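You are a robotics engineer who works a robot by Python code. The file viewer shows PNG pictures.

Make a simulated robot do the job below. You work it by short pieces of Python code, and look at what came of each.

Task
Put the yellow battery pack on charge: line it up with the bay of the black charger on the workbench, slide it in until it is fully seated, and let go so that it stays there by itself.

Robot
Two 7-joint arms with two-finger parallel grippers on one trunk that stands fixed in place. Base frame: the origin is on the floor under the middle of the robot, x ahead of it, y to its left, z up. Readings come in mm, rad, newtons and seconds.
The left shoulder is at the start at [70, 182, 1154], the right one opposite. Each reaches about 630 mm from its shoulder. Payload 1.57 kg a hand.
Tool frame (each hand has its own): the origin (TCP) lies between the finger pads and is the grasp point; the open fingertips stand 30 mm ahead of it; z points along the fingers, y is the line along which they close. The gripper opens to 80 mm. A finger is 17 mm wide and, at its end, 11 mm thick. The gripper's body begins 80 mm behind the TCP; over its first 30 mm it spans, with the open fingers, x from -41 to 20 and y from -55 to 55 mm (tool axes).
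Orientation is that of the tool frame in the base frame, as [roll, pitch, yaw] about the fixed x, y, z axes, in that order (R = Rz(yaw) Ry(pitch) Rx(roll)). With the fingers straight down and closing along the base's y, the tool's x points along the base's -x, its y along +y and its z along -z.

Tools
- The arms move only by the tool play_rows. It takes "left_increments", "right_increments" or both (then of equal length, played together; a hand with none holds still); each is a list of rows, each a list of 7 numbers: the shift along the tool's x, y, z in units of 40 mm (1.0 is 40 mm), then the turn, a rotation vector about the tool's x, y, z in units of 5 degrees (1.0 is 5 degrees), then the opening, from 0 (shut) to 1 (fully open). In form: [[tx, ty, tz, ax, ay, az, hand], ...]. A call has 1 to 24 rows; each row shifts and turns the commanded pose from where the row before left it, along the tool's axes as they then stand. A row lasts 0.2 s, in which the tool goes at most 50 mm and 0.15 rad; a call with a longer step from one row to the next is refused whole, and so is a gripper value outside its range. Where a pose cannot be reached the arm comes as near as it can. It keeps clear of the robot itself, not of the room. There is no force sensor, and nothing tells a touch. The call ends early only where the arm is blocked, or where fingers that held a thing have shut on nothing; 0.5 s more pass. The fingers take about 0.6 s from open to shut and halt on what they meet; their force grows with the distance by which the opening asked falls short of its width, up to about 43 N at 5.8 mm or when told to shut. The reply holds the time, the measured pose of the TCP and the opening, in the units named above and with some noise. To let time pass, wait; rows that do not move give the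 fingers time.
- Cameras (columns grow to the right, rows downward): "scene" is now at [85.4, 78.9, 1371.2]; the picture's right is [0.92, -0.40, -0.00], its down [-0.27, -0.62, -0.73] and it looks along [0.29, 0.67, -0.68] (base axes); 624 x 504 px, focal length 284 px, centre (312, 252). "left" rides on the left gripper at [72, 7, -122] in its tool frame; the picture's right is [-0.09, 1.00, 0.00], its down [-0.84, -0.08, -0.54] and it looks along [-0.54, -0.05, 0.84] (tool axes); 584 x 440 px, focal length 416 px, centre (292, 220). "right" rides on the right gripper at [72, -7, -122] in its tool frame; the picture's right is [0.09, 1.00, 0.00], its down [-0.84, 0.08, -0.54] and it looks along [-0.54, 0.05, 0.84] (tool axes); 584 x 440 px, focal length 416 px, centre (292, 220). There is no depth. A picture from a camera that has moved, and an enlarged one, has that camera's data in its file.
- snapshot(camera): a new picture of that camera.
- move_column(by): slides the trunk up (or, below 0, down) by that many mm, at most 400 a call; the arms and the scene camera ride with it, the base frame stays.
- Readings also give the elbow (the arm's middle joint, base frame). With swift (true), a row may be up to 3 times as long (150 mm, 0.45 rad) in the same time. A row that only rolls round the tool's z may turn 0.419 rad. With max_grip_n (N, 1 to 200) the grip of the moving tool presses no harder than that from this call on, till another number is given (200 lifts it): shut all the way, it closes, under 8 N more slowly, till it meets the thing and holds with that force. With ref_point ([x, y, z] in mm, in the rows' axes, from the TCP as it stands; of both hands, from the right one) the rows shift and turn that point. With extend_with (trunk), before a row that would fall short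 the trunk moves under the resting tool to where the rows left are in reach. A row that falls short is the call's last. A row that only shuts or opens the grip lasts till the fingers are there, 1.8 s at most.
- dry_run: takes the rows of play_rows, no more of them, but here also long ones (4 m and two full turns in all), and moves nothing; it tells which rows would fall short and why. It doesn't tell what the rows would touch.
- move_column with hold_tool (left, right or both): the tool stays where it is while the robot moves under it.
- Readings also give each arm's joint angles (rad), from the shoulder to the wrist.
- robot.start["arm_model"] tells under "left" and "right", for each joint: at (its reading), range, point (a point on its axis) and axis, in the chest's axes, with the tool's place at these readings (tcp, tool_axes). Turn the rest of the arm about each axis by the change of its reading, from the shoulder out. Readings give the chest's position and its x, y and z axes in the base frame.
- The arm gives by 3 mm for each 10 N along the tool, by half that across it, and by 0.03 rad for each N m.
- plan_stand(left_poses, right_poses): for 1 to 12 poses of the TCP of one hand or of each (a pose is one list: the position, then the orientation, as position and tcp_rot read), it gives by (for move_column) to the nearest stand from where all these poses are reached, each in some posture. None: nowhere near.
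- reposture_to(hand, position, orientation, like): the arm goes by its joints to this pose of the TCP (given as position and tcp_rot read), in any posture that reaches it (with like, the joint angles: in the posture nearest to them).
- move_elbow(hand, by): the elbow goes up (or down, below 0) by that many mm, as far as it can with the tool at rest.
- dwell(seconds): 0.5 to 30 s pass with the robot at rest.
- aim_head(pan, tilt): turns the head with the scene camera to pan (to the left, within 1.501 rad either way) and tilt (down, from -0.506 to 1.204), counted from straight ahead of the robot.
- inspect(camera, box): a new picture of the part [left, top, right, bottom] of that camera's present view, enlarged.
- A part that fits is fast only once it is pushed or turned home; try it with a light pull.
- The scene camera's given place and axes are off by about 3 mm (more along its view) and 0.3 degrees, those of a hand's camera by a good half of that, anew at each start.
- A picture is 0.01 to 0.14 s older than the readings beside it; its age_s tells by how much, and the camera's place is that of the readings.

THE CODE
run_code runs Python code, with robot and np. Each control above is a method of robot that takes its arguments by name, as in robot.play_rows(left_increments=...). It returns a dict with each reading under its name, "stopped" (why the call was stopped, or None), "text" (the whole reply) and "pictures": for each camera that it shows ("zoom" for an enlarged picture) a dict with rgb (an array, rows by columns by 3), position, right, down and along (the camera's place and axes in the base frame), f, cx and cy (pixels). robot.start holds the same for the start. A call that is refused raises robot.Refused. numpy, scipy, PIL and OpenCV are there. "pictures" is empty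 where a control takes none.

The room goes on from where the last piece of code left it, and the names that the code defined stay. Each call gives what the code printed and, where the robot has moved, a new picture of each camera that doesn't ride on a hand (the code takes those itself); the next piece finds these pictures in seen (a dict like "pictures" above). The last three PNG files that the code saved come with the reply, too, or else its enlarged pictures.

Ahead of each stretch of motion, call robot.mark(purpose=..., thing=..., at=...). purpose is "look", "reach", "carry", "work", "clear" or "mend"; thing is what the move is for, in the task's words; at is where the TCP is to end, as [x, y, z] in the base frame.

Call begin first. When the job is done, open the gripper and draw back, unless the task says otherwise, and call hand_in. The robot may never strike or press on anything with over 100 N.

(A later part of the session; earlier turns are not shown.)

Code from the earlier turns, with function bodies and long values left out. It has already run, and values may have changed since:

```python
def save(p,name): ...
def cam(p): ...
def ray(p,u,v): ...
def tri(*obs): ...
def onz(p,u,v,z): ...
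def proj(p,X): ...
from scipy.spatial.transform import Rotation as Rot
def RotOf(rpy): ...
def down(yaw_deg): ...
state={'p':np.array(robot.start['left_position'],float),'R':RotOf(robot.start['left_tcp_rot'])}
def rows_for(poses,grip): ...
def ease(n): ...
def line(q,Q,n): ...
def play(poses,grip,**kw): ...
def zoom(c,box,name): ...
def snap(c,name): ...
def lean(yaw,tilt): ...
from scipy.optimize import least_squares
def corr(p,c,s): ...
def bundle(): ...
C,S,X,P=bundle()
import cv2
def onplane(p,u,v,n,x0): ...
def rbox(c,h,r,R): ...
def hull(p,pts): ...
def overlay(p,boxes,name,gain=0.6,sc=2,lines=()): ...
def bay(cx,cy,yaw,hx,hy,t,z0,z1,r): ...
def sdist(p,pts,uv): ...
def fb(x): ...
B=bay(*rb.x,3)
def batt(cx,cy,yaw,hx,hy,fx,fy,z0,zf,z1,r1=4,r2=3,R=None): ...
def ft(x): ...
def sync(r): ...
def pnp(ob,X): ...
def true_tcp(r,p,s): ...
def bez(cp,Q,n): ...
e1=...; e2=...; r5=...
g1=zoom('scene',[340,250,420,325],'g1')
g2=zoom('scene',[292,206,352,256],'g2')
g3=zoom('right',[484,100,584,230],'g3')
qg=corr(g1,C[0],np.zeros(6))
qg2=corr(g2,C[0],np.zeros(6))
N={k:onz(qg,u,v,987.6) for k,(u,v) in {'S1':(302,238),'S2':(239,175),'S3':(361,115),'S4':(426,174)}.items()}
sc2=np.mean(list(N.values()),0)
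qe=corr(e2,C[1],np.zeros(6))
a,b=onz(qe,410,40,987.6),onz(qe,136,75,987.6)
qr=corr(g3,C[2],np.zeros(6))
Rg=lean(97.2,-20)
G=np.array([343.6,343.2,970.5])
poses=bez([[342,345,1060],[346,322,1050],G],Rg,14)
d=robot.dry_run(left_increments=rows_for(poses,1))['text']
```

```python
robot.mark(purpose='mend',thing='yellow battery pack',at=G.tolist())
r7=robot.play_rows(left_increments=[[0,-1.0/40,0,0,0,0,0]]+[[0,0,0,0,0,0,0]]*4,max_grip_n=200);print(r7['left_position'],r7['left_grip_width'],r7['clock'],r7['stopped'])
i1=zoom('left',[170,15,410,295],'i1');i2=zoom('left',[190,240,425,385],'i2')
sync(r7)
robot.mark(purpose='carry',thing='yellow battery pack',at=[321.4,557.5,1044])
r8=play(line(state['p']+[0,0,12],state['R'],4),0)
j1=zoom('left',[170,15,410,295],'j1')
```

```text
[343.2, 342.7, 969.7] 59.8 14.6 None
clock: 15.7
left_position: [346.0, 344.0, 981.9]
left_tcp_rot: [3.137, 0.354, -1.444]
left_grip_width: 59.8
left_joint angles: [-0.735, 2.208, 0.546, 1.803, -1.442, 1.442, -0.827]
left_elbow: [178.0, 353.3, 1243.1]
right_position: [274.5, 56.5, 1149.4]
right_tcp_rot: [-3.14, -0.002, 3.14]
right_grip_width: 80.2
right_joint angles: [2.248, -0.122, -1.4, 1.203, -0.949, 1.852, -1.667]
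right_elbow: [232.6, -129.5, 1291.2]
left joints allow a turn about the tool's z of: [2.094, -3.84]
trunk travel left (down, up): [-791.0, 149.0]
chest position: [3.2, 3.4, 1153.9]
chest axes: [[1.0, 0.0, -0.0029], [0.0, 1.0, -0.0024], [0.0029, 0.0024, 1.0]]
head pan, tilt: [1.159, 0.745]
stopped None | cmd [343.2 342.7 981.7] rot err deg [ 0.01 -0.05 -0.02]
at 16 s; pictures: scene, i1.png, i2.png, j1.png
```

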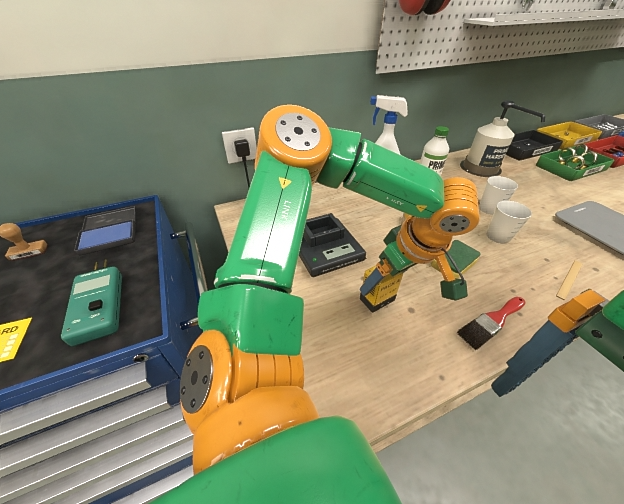

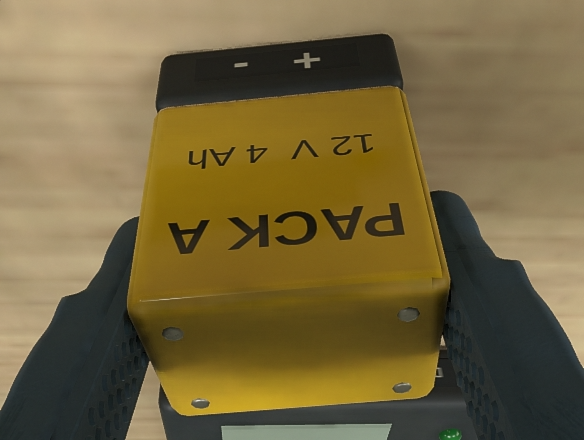

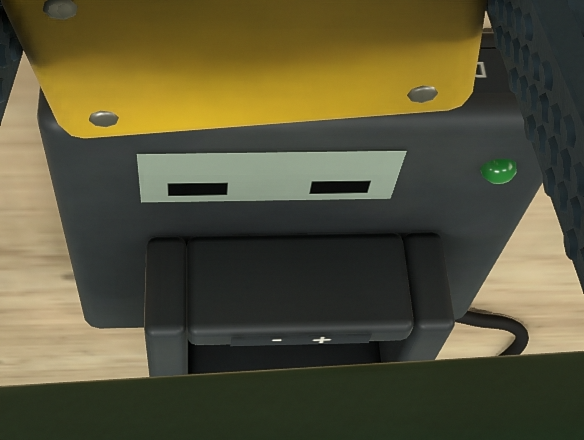

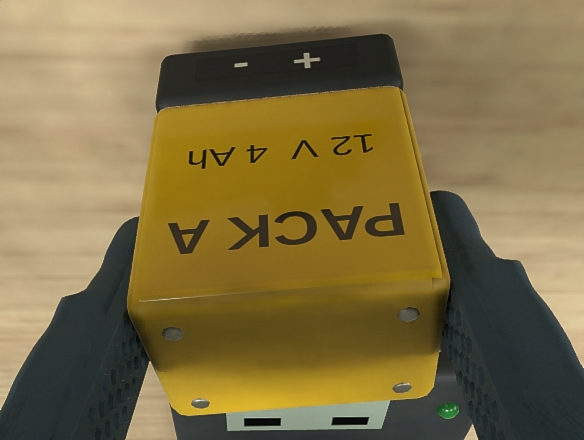

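```python
Rz=lambda a:Rot.from_euler('z',a,degrees=True)
bc0=np.array([350.5,298.7,903.]);BL={k:Rz(-9.82).apply(X[k]-bc0) for k in('S1','S2','S3','S4','B+','B-')}
X['C+']=np.array([315.25,528.6,962.45])
obB={'S1':(i1,408,314),'S2':(i1,402,387),'S3':(i1,200,403),'S4':(i1,173,334),'B+':(i1,307,60),'B-':(i1,241,65)}
obC={'L1':(i2,407,151),'L2':(i2,390,198),'L3':(i2,141,202),'L4':(i2,137,154),'LED':(i2,499,171),'C-':(i2,277,340),'C+':(i2,322,340)}
def f(x):
    s=x[:6];e=[proj(corr(p,C[1],s),X[k])-[u,v] for k,(p,u,v) in obC.items()]
    e+=[proj(corr(p,C[1],s),Rz(x[8]).apply(BL[k])+[x[6],x[7],903])-[u,v] for k,(p,u,v) in obB.items()]
    return np.r_[np.concatenate(e)/.6,s[:3]/2,s[3:]/.2]
r=least_squares(f,[0]*6+[343.5,344.7,7.2]);print(r.x,r.fun)
sI=r.x[:6];bI=np.array([r.x[6],r.x[7],903]);yI=r.x[8]
Rb=Rz(-yI)*state['R']
H=state['p']+[321.45-bI[0],558-bI[1],58];print(H)
poses=bez([[342,360,1010],[330,440,1052],[323,510,1052],H],Rb,18)
print(np.array([p for p,_ in poses]))
d=robot.dry_run(left_increments=rows_for(poses+[(H-[0,0,50],Rb)],0))['text'];print(d)
if d.startswith('every') and np.linalg.norm(H[:2]-[321.3,556.3])<3:
    r9=play(poses,0)
    pl9=snap('left','l9');print(cam(pl9))
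    k1=zoom('left',[170,15,410,295],'k1');k2=zoom('left',[150,0,410,160],'k2')
```

```text
[ -0.47  -2.84   1.34  -0.14  -0.11   0.21 343.99 344.39   7.45] [-1.1  -0.62  2.88  1.83  0.72  0.62 -1.05 -0.13  0.21 -0.64 -0.83  0.18
 -0.64 -1.1   0.26  0.43 -1.09  0.03  0.73  0.06  0.51  0.1  -1.03 -0.89
  0.43 -0.01 -0.24 -1.42  0.67 -0.71 -0.57  1.07]
[ 320.66  556.31 1039.7 ]
[[ 343.13  343.66  983.18]
 [ 342.83  346.87  987.31]
 [ 342.16  352.85  993.4 ]
 [ 341.08  361.8  1000.72]
 [ 339.59  373.61 1008.68]
 [ 337.75  387.99 1016.74]
 [ 335.66  404.52 1024.45]
 [ 333.41  422.68 1031.39]
 [ 331.12  441.86 1037.2 ]
 [ 328.89  461.43 1041.6 ]
 [ 326.83  480.67 1044.46]
 [ 325.02  498.89 1045.78]
 [ 323.52  515.42 1045.72]
 [ 322.37  529.65 1044.65]
 [ 321.55  541.13 1043.02]
 [ 321.03  549.51 1041.36]
 [ 320.75  554.6  1040.14]
 [ 320.66  556.31 1039.7 ]]
every row is in reach
clock: 20.4
left_position: [321.7, 557.3, 1040.5]
left_tcp_rot: [3.138, 0.349, -1.573]
left_grip_width: 59.8
left_joint angles: [-0.648, 2.0, 0.469, 0.885, -1.487, 1.464, -2.009]
left_elbow: [142.9, 377.5, 1218.4]
right_position: [274.3, 56.8, 1149.5]
right_tcp_rot: [-3.14, -0.002, 3.14]
right_grip_width: 80.2
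right_joint angles: [2.248, -0.117, -1.398, 1.204, -0.948, 1.854, -1.667]
right_elbow: [233.9, -135.8, 1292.3]
left joints allow a turn about the tool's z of: [0.873, -5.061]
trunk travel left (down, up): [-791.0, 149.0]
chest position: [2.4, 3.3, 1152.7]
chest axes: [[1.0, 0.0, -0.0025], [0.0, 1.0, -0.0035], [0.0025, 0.0035, 1.0]]
head pan, tilt: [1.159, 0.745]
stopped None | cmd [ 320.66  556.31 1039.7 ] rot err deg [-0.29 -0.11  0.02]
{'position': [316.0, 449.5, 1131.1], 'right': [-0.9955, 0.0891, 0.0327], 'down': [0.0798, 0.6004, 0.7957], 'along': [0.0513, 0.7947, -0.6048], 'f': 416.2, 'cx': 292.0, 'cy': 220.0, 'age_s': 0.091, 'rgb': (440, 584, 3)}
at 20 s; pictures: scene, l9.png, k1.png, k2.png
```

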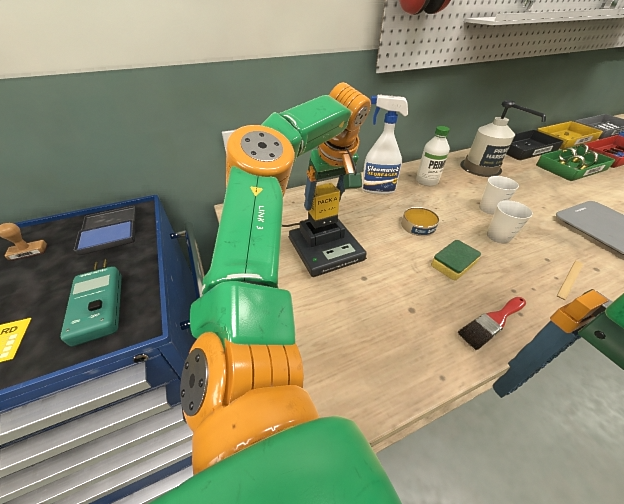

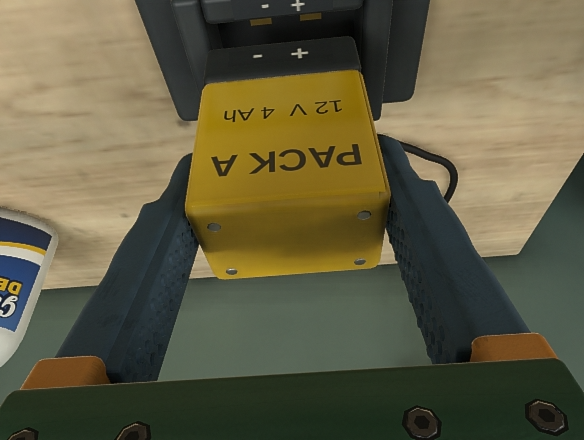

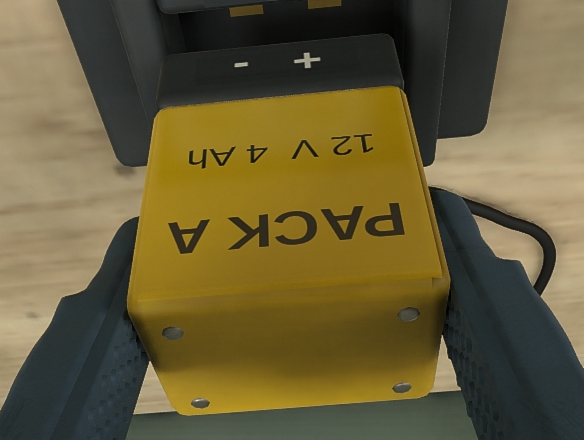

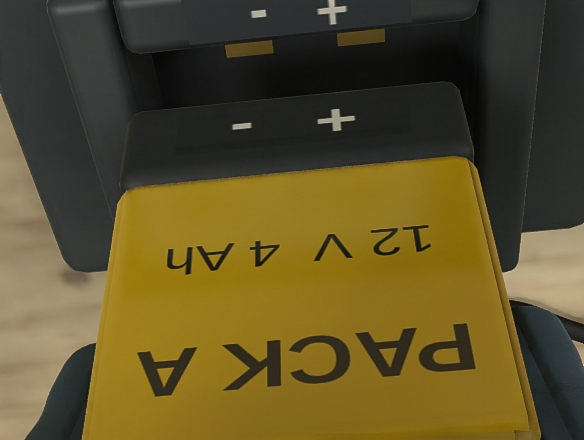

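```python
k3=zoom('scene',[285,178,365,253],'k3');print(cam(k3))
overlay(corr(k2,C[1],sI),B,'o1.png')
```

```text
{'position': [86.7, 81.0, 1370.5], 'right': [0.9165, -0.4, -0.0009], 'down': [-0.2729, -0.6237, -0.7325], 'along': [0.2924, 0.6716, -0.6808], 'f': 1906.2, 'cx': 224.6, 'cy': 497.3, 'age_s': 0.097, 'rgb': (504, 624, 3)}
at 20 s; pictures: k3.png, o1.png
```

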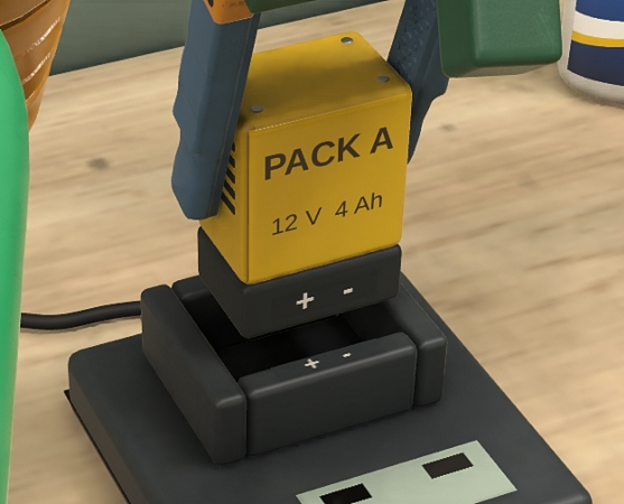

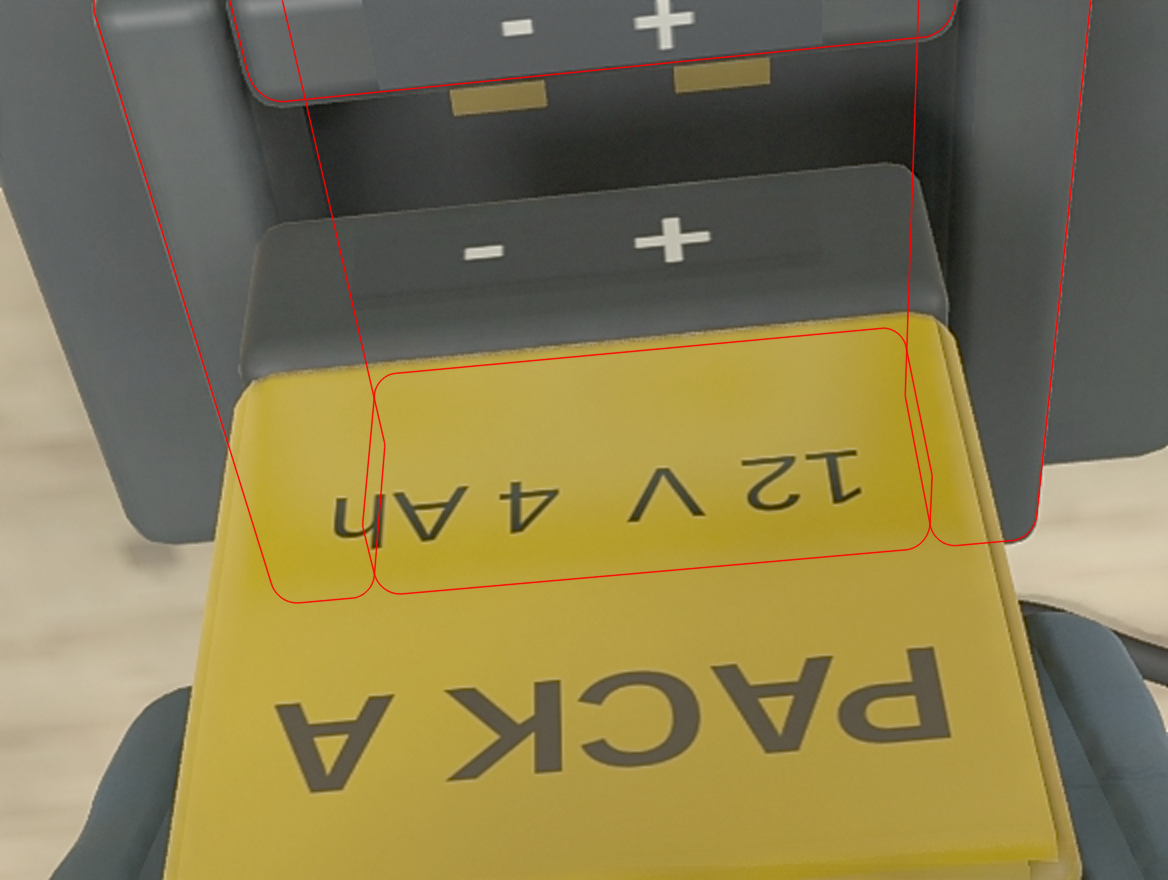

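```python
def camT(q): return np.array(q['position']),Rot.from_matrix(np.array([q['right'],q['down'],q['along']]).T)
o,Rc=camT(corr(i1,C[1],sI));b_cam=Rc.inv().apply(bI-o);Rb_cam=Rc.inv()*Rz(yI)
KE={0:[(330,104),(880,45),(238,50)],3:[(110,60),(210,385)],2:[(1085,50),(1046,430),(1012,543)]}
def f(s):
    q=corr(k2,C[1],s)
    e=[sdist(q,B[i],np.array(uv)/2) for i,uv in KE.items()]+[proj(q,X['C-'])-[258.5,13.5],proj(q,X['C+'])-[332,10]]
    return np.r_[np.concatenate(e),(s-sI)[:3]/2,(s-sI)[3:]/.15]
r=least_squares(f,sI);print(r.x,r.fun)
o,Rc=camT(corr(k2,C[1],r.x));bK=o+Rc.apply(b_cam);RK=Rc*Rb_cam;print('foot',bK,RK.as_rotvec(degrees=True))
q=corr(k3,C[0],np.zeros(6))
for k,uv in {'S1':(257,109),'S3':(348,40),'S4':(383,78),'B+':(305,300),'B-':(348,291)}.items():print(k,proj(q,bK+RK.apply(BL[k]))-uv)
for k,uv in {'C+':(312,364),'C-':(347,355),'L3':(478,441),'L2':(296,495)}.items():print(k,proj(q,X[k])-uv)
```

```text
[-0.82 -3.42  1.34 -0.13 -0.13  0.1 ] [ 0.39 -0.93  1.25 -1.21 -0.43  0.47  0.43 -0.29  0.93  1.19  0.1  -2.02
 -0.17 -0.29  0.    0.1  -0.1  -0.74]
foot [323.47 557.96 972.73] [-0.16 -0.27 -0.13]
S1 [ 1.19 -1.68]
S3 [ 0.22 -1.17]
S4 [ 1.15 -1.59]
B+ [2.13 0.37]
B- [ 2.06 -2.04]
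C+ [1.5  0.71]
C- [0.71 0.33]
L3 [-0.   -0.38]
L2 [0.22 1.02]
at 20 s; pictures: none, as the robot has not moved
```

```python
p0=state['p'].copy();Rn=Rot.from_rotvec([0.1,0.15,0.1],degrees=True)*state['R']
robot.mark(purpose='work',thing='yellow battery pack into the bay of the charger',at=(p0+[-1.7,0,-41]).tolist())
poses=[(p0+d,Rn) for d in np.array([[-0.8,0,-1],[-1.7,0,-3.5],[-1.7,0,-7],[-1.7,0,-11],[-1.7,0,-14.5],[-1.7,0,-17]])]
r10=play(poses,0)
m1=zoom('left',[170,15,410,295],'m1');m2=zoom('left',[150,0,410,160],'m2');m3=zoom('scene',[285,178,365,253],'m3')
```

```text
clock: 21.9
left_position: [320.4, 556.8, 1021.3]
left_tcp_rot: [3.138, 0.349, -1.575]
left_grip_width: 59.8
left_joint angles: [-0.644, 1.96, 0.447, 0.953, -1.511, 1.426, -1.965]
left_elbow: [141.7, 381.2, 1214.4]
right_position: [274.5, 56.8, 1149.4]
right_tcp_rot: [-3.14, -0.002, 3.14]
right_grip_width: 80.2
right_joint angles: [2.248, -0.117, -1.4, 1.204, -0.949, 1.854, -1.667]
right_elbow: [233.9, -135.8, 1292.3]
left joints allow a turn about the tool's z of: [1.047, -4.887]
trunk travel left (down, up): [-791.0, 149.0]
chest position: [2.6, 3.4, 1152.7]
chest axes: [[1.0, 0.0, -0.0026], [0.0, 1.0, -0.0036], [0.0026, 0.0036, 1.0]]
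head pan, tilt: [1.159, 0.745]
stopped None | cmd [ 318.96  556.31 1022.7 ] rot err deg [-0.39 -0.26 -0.19]
at 22 s; pictures: scene, m1.png, m2.png, m3.png
```

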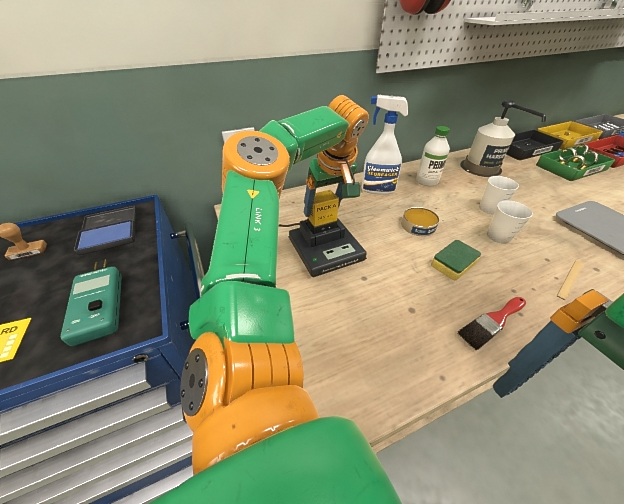

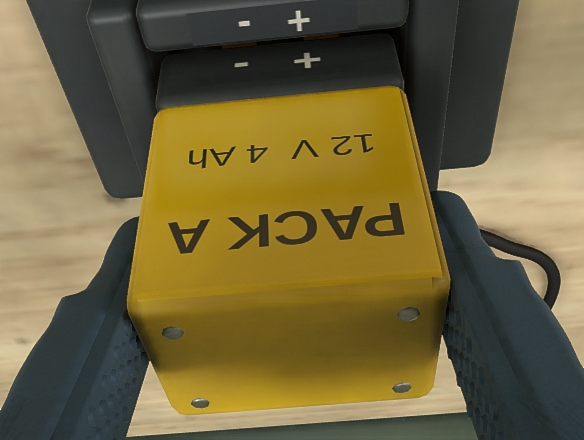

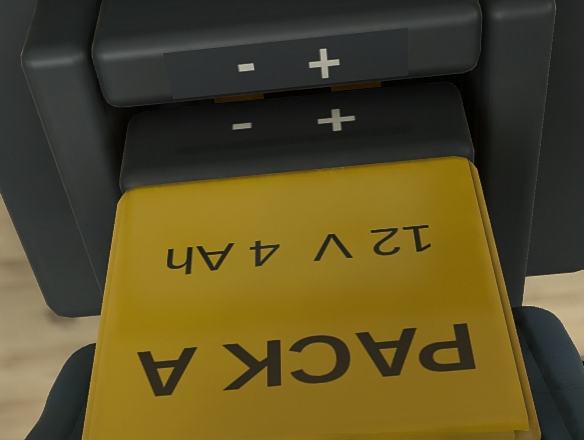

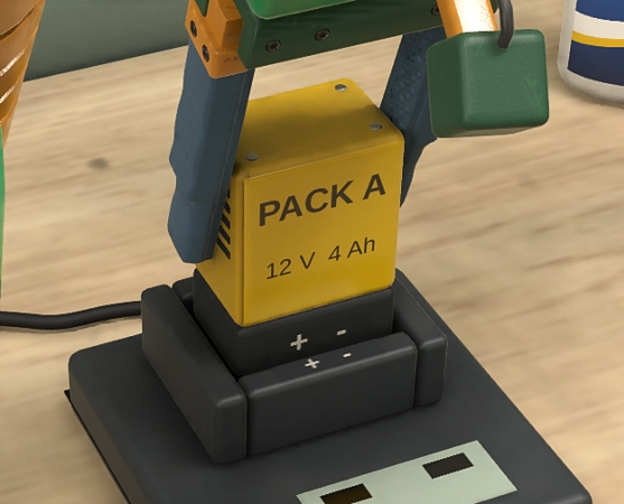

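```python
r11=play(line(state['p']+[0,0,-28.5],state['R'],9),0)
n1=zoom('left',[170,15,410,295],'n1');n2=zoom('left',[150,0,410,160],'n2');n3=zoom('scene',[285,178,365,253],'n3')
```

```text
clock: 23.8
left_position: [319.8, 554.9, 1000.3]
left_tcp_rot: [3.136, 0.356, -1.577]
left_grip_width: 59.8
left_joint angles: [-0.7, 1.936, 0.433, 0.988, -1.51, 1.351, -1.927]
left_elbow: [139.7, 384.6, 1207.6]
right_position: [273.0, 54.3, 1148.3]
right_tcp_rot: [3.141, -0.002, 3.14]
right_grip_width: 80.2
right_joint angles: [2.246, -0.12, -1.401, 1.199, -0.951, 1.854, -1.67]
right_elbow: [234.3, -134.0, 1292.3]
left joints allow a turn about the tool's z of: [1.047, -4.887]
trunk travel left (down, up): [-791.0, 149.0]
chest position: [-0.3, 1.3, 1153.8]
chest axes: [[1.0, 0.0002, -0.0006], [-0.0002, 1.0, -0.0012], [0.0006, 0.0012, 1.0]]
head pan, tilt: [1.159, 0.745]
stopped None | cmd [318.96 556.31 994.2 ] rot err deg [ 0.01 -0.15 -0.27]
at 24 s; pictures: scene, n1.png, n2.png, n3.png
```

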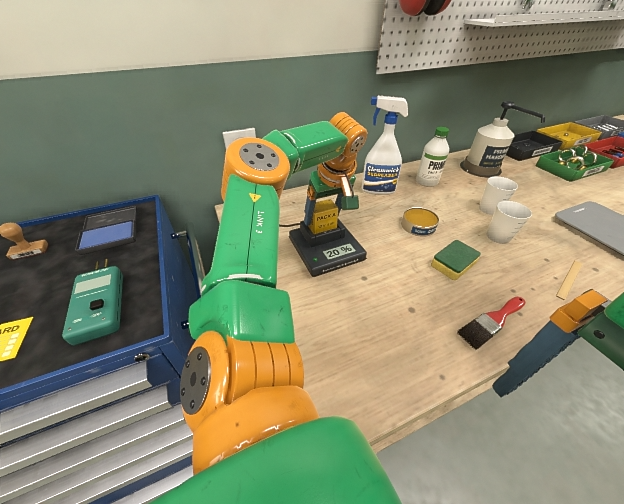

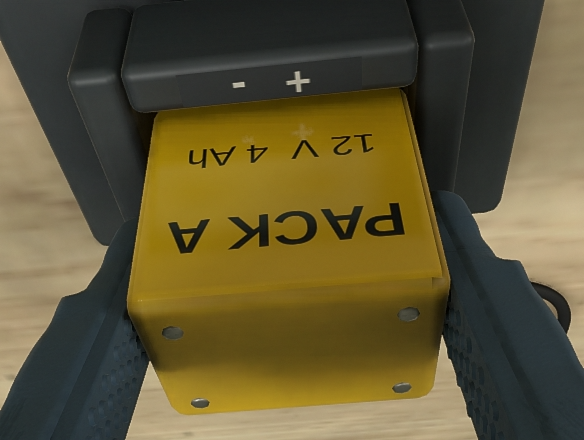

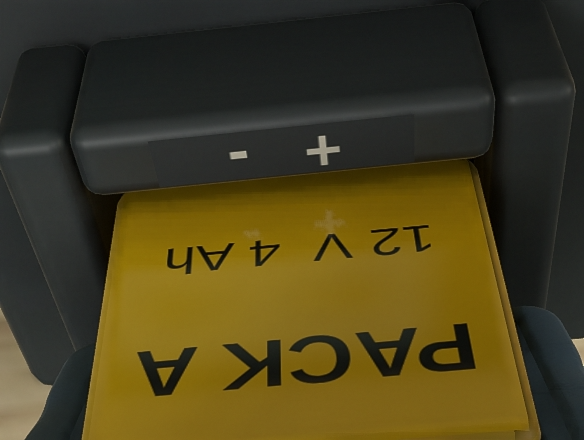

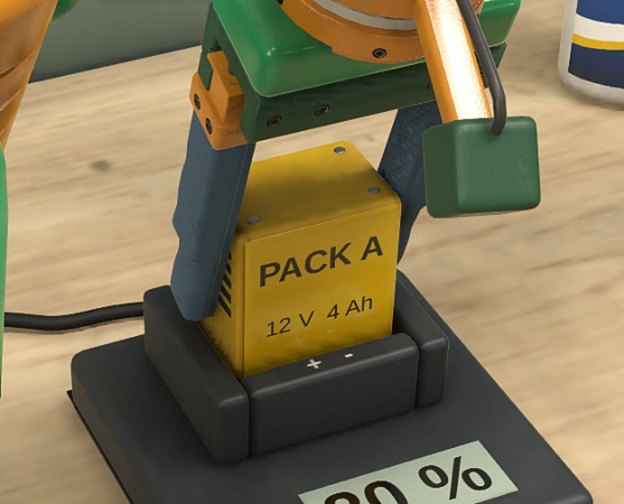

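```python
def foot_from(p,obs,edges):
    def f(s):
        q=corr(p,C[1],s)
        e=[sdist(q,B[i],np.array(uv)) for i,uv in edges.items()]+[proj(q,X[k])-uv for k,uv in obs.items()]
        return np.r_[np.concatenate(e),(s-sI)[:3]/2,(s-sI)[3:]/.15]
    r=least_squares(f,sI);o,Rc=camT(corr(p,C[1],r.x));return o+Rc.apply(b_cam),Rc*Rb_cam,r
bN,RN,r=foot_from(n2,{'C-':(238,155),'C+':(323,150)},{0:[(110,194),(460,160),(260,20),(481,45),(78,90)],3:[(10,95),(30,235),(50,46)],2:[(561,45),(562,190)]})
print(bN,RN.as_rotvec(degrees=True),r.x,r.fun)
q=corr(n3,C[0],np.zeros(6))
for k,uv in {'S1':(253,220),'S3':(340,150),'S4':(374,190)}.items():print(k,proj(q,bN+RN.apply(BL[k]))-uv)
for k,uv in {'C+':(314,364),'C-':(349,355),'L3':(480,441),'L2':(298,495)}.items():print(k,proj(q,X[k])-uv)
n4=zoom('scene',[285,200,375,280],'n4')
```

```text
[320.47 556.61 932.64] [ 0.26 -0.14 -0.29] [-1.48 -4.4   0.36 -0.02 -0.23  0.14] [ 0.15  0.74  2.82  0.89  2.84 -2.48 -1.65 -0.66  0.31 -0.35  1.17  0.29
  0.53 -2.32 -0.5  -0.78 -0.49  0.84 -0.76 -0.51]
S1 [0.89 0.62]
S3 [0.51 0.25]
S4 [ 0.35 -0.41]
C+ [1.54 0.79]
C- [0.56 0.52]
L3 [-0.88 -0.43]
L2 [0.29 0.38]
at 24 s; pictures: n4.png
```

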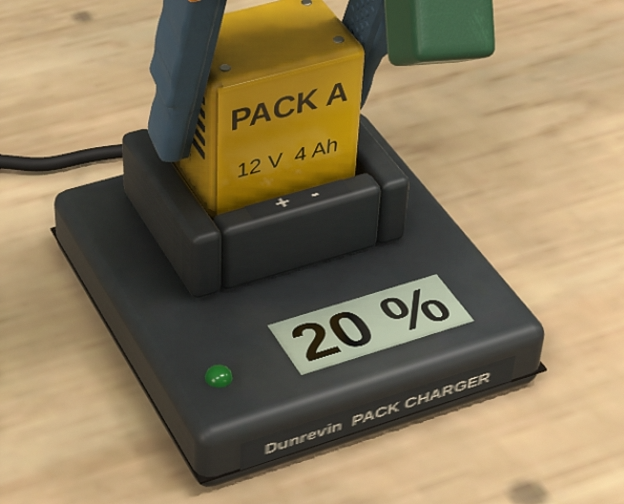

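```python
robot.mark(purpose='work',thing='yellow battery pack, light pull to check the fit',at=(state['p']+[0,0,7.5]).tolist())
r12=play(line(state['p']+[0,0,7.5],state['R'],4),0)
u2=zoom('left',[150,0,410,160],'u2');u4=zoom('scene',[285,200,375,280],'u4')
```

```text
clock: 24.9
left_position: [320.4, 556.6, 1000.3]
left_tcp_rot: [3.139, 0.348, -1.577]
left_grip_width: 59.8
left_joint angles: [-0.67, 1.927, 0.424, 0.998, -1.518, 1.367, -1.927]
left_elbow: [138.4, 382.4, 1207.2]
right_position: [275.5, 57.4, 1149.4]
right_tcp_rot: [-3.138, -0.002, 3.14]
right_grip_width: 80.2
right_joint angles: [2.248, -0.119, -1.398, 1.203, -0.949, 1.854, -1.669]
right_elbow: [232.7, -133.3, 1290.8]
left joints allow a turn about the tool's z of: [1.047, -4.887]
trunk travel left (down, up): [-791.0, 149.0]
chest position: [3.7, 3.1, 1153.8]
chest axes: [[1.0, -0.0002, -0.0027], [0.0002, 1.0, -0.0038], [0.0027, 0.0038, 1.0]]
head pan, tilt: [1.159, 0.745]
stopped None | cmd [ 318.96  556.31 1001.7 ] rot err deg [-0.44 -0.31 -0.33]
at 25 s; pictures: scene, u2.png, u4.png
```

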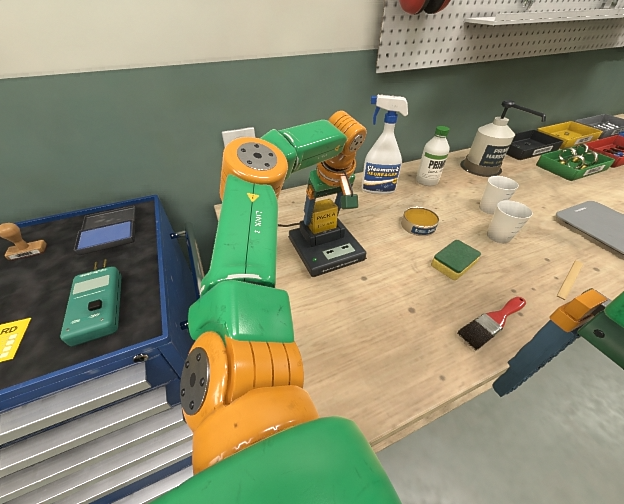

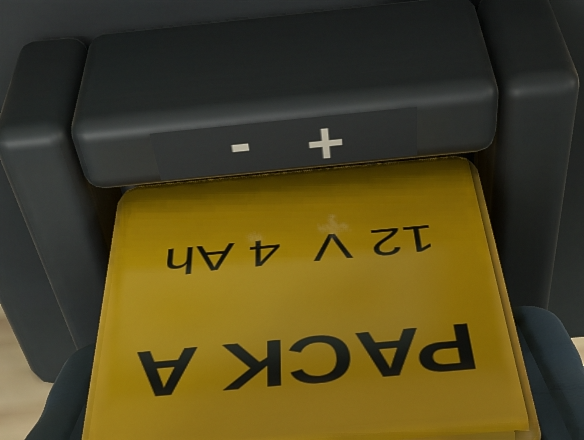

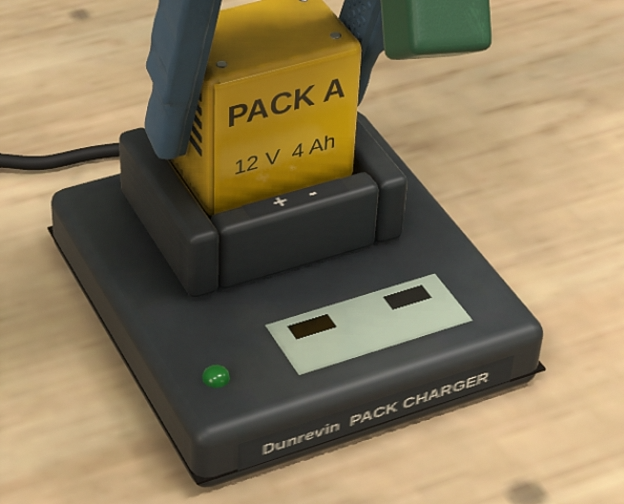

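```python
bU,RU,r=foot_from(u2,{'C-':(240,148),'C+':(325.5,143.5)},{0:[(112,188),(462,153),(262,14),(484,40),(79,85)],3:[(10,90),(31,235),(52,40)],2:[(564,40),(564,190)]})
print(bU,RU.as_rotvec(degrees=True),r.x,r.fun)
q=corr(u4,C[0],np.zeros(6));q0=corr(n4,C[0],np.zeros(6))
def shift(a,b,box):
    l,t,rr,bb=box;A=cv2.cvtColor(a['rgb'],cv2.COLOR_RGB2GRAY);Bm=cv2.cvtColor(b['rgb'],cv2.COLOR_RGB2GRAY)
    A=cv2.resize(A,None,fx=4,fy=4,interpolation=cv2.INTER_CUBIC);Bm=cv2.resize(Bm,None,fx=4,fy=4,interpolation=cv2.INTER_CUBIC)
    m=cv2.matchTemplate(Bm,A[4*t:4*bb,4*l:4*rr],cv2.TM_CCOEFF_NORMED);_,v,_,loc=cv2.minMaxLoc(m);return np.array(loc)/4-[l,t],round(v,2)
print('battery text',shift(n4,u4,(228,78,352,180)),'bay marks',shift(n4,u4,(262,196,330,216)),'px per mm z',proj(q0,[321,537,991])-proj(q0,[321,537,990]),'y',proj(q0,[321,538,990])-proj(q0,[321,537,990]))
```

```text
[320.87 557.44 932.61] [-0.09 -0.23 -0.29] [-0.64 -4.39 -1.1  -0.04 -0.12  0.12] [ 0.47 -0.15  2.91  0.94  2.33 -2.4  -0.26 -0.67 -0.23 -0.56  0.44  0.55
 -0.25 -2.53 -0.09 -0.78 -1.22  0.66 -0.04 -0.63]
battery text (array([-2.75, -3.5 ]), 0.97) bay marks (array([-2.5 , -0.75]), 0.99) px per mm z [ 0.1  -2.26] y [-1.21 -1.53]
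at 25 s; pictures: none, as the robot has not moved
```

```python
p0=state['p'].copy()
robot.mark(purpose='work',thing='yellow battery pack, press home in the bay',at=(p0+[0.3,0.4,-3.2]).tolist())
poses=[(p0+[0.3,0.4,dz],state['R']) for dz in (-1,-3.5,-6.5,-9,-10,-10,-10,-8,-5,-3.2)]
r13=play(poses,0)
v2=zoom('left',[150,0,410,160],'v2');v4=zoom('scene',[285,200,375,280],'v4')
print('battery text',shift(n4,v4,(228,78,352,180)),'bay marks',shift(n4,v4,(262,196,330,216)))
```

```text
clock: 27.3
left_position: [319.1, 556.8, 999.1]
left_tcp_rot: [3.138, 0.347, -1.577]
left_grip_width: 59.8
left_joint angles: [-0.688, 1.934, 0.426, 0.983, -1.503, 1.356, -1.936]
left_elbow: [141.1, 381.9, 1206.7]
right_position: [273.8, 55.6, 1148.4]
right_tcp_rot: [-3.14, -0.002, 3.14]
right_grip_width: 80.2
right_joint angles: [2.248, -0.124, -1.4, 1.194, -0.951, 1.855, -1.672]
right_elbow: [233.7, -130.7, 1289.5]
left joints allow a turn about the tool's z of: [1.047, -4.887]
trunk travel left (down, up): [-791.0, 149.0]
chest position: [2.1, 2.5, 1153.1]
chest axes: [[1.0, -0.0002, -0.0019], [0.0002, 1.0, -0.0025], [0.0019, 0.0025, 1.0]]
head pan, tilt: [1.159, 0.745]
stopped None | cmd [319.26 556.71 998.5 ] rot err deg [-0.5  -0.26 -0.31]
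battery text (array([-2., -3.]), 0.99) bay marks (array([-1.5 , -1.25]), 0.99)
at 27 s; pictures: scene, v2.png, v4.png
```

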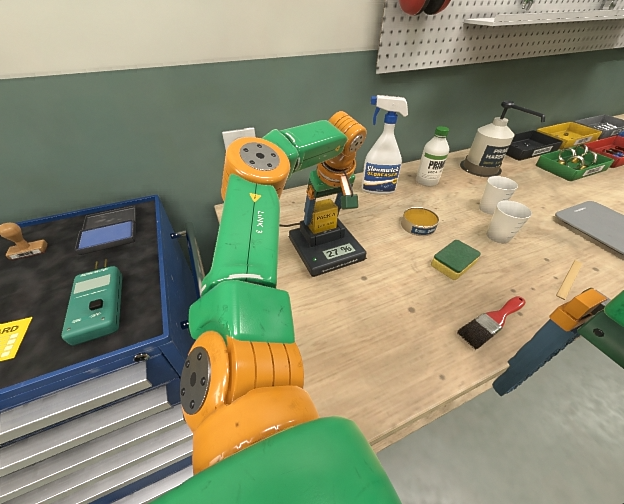

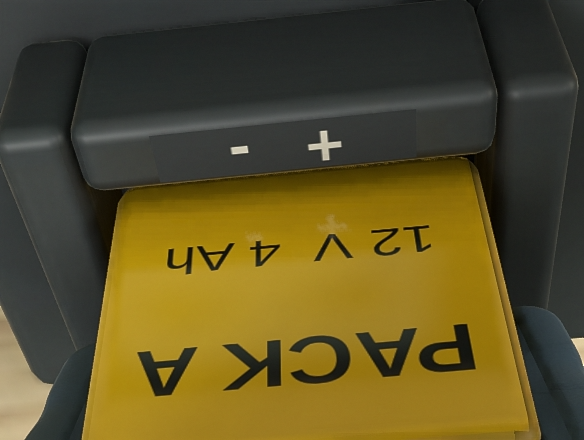

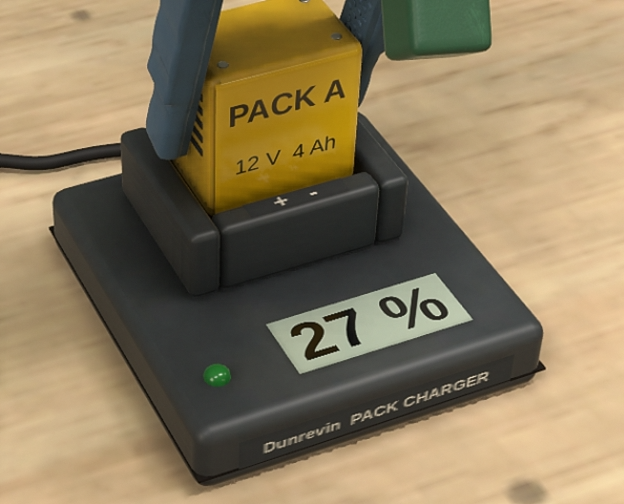

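```python
E=state['p']+[0,-60,100]
robot.mark(purpose='clear',thing='yellow battery pack',at=E.tolist())
r14=robot.play_rows(left_increments=[[0,0,0,0,0,0,1]]);print(r14['left_position'],r14['left_grip_width'],r14['clock'],r14['stopped'])
w2=zoom('left',[150,0,430,290],'w2');w4=zoom('scene',[285,200,375,280],'w4')
poses=bez([state['p']+[0,-18,55],E],state['R'],8)
print(robot.dry_run(left_increments=rows_for(poses,1))['text'])
```

```text
[319.9, 557.0, 998.2] 79.7 27.9 None
every row is in reach
at 28 s; pictures: scene, w2.png, w4.png
```

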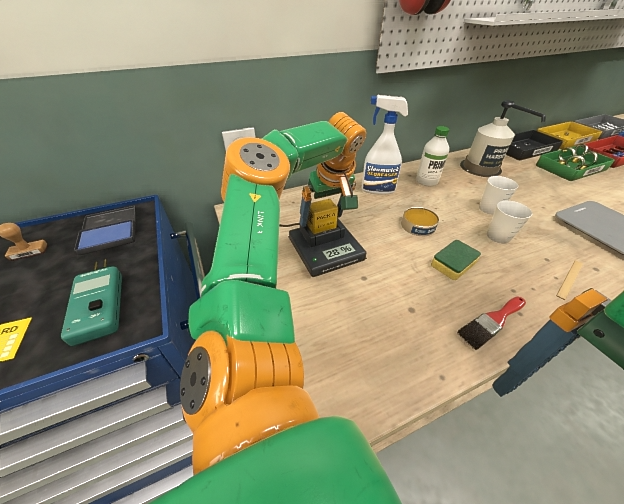

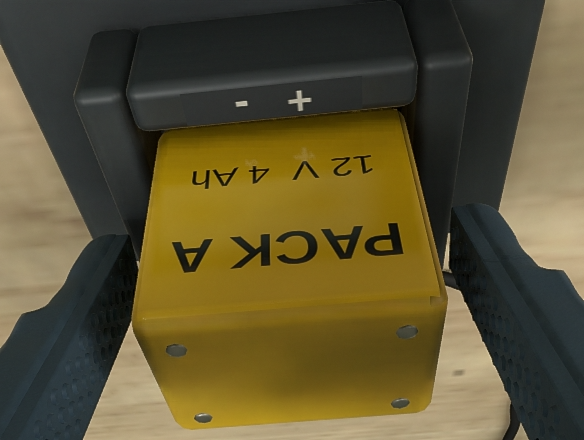

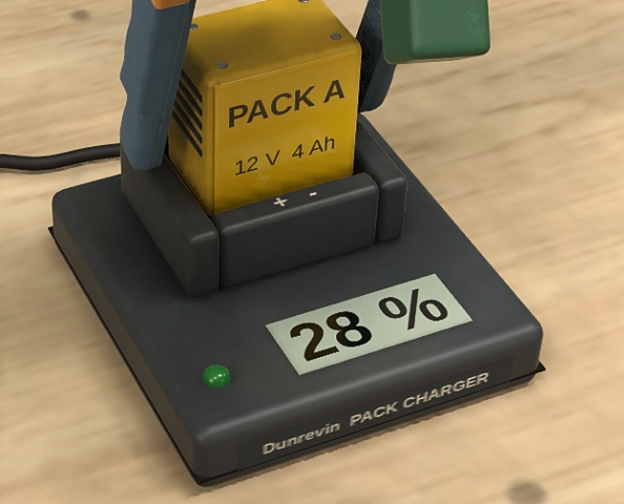

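```python
E=state['p']+[0,-80,115]
poses=bez([state['p']+[0,-20,65],E],state['R'],8)
d=robot.dry_run(left_increments=rows_for(poses,1))['text'];print(d)
if d.startswith('every'):
    robot.mark(purpose='clear',thing='yellow battery pack',at=E.tolist())
    r15=play(poses,1)
    x1=snap('left','x1');x4=zoom('scene',[280,188,380,282],'x4')
```

```text
every row is in reach
clock: 30.4
left_position: [318.6, 477.9, 1113.4]
left_tcp_rot: [3.136, 0.347, -1.577]
left_grip_width: 79.7
left_joint angles: [-0.333, 2.065, 0.496, 1.246, -1.513, 1.78, -1.726]
left_elbow: [127.0, 368.7, 1253.6]
right_position: [273.5, 55.4, 1148.5]
right_tcp_rot: [-3.14, -0.002, 3.14]
right_grip_width: 80.2
right_joint angles: [2.248, -0.12, -1.4, 1.199, -0.949, 1.854, -1.669]
right_elbow: [237.3, -134.8, 1293.5]
left joints allow a turn about the tool's z of: [1.222, -4.712]
trunk travel left (down, up): [-791.0, 149.0]
chest position: [2.2, 2.4, 1153.5]
chest axes: [[1.0, 0.0, -0.002], [0.0, 1.0, -0.0024], [0.002, 0.0024, 1.0]]
head pan, tilt: [1.159, 0.745]
stopped None | cmd [ 319.26  476.71 1113.5 ] rot err deg [-0.5  -0.15 -0.27]
at 30 s; pictures: scene, x1.png, x4.png
```

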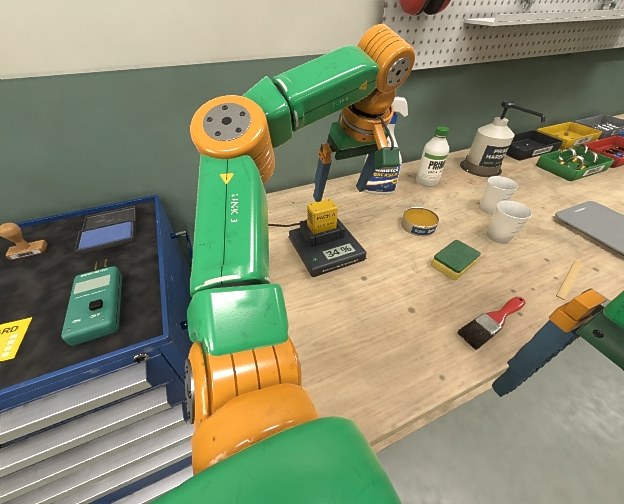

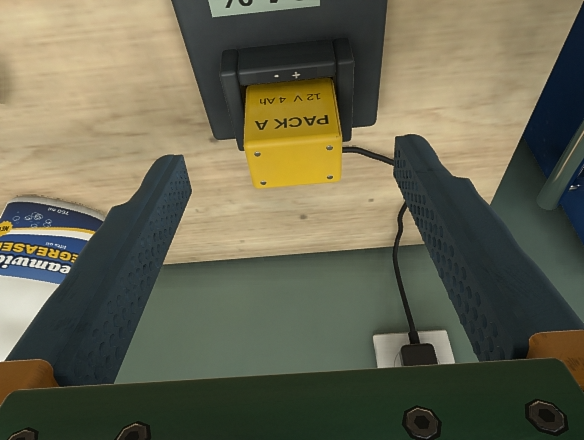

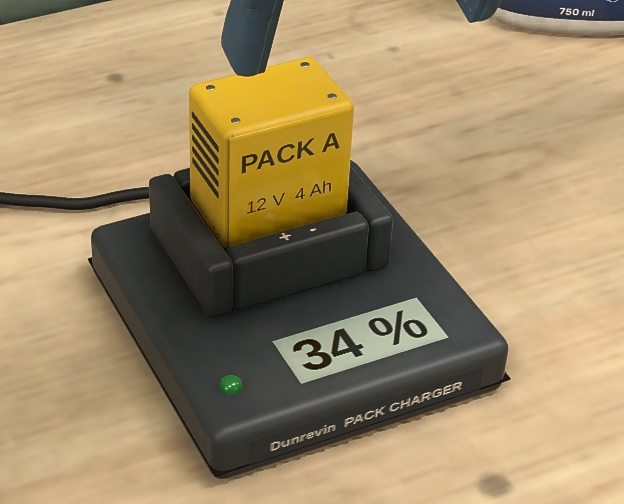

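Request:
hand_in()

```text
Handed in.
```

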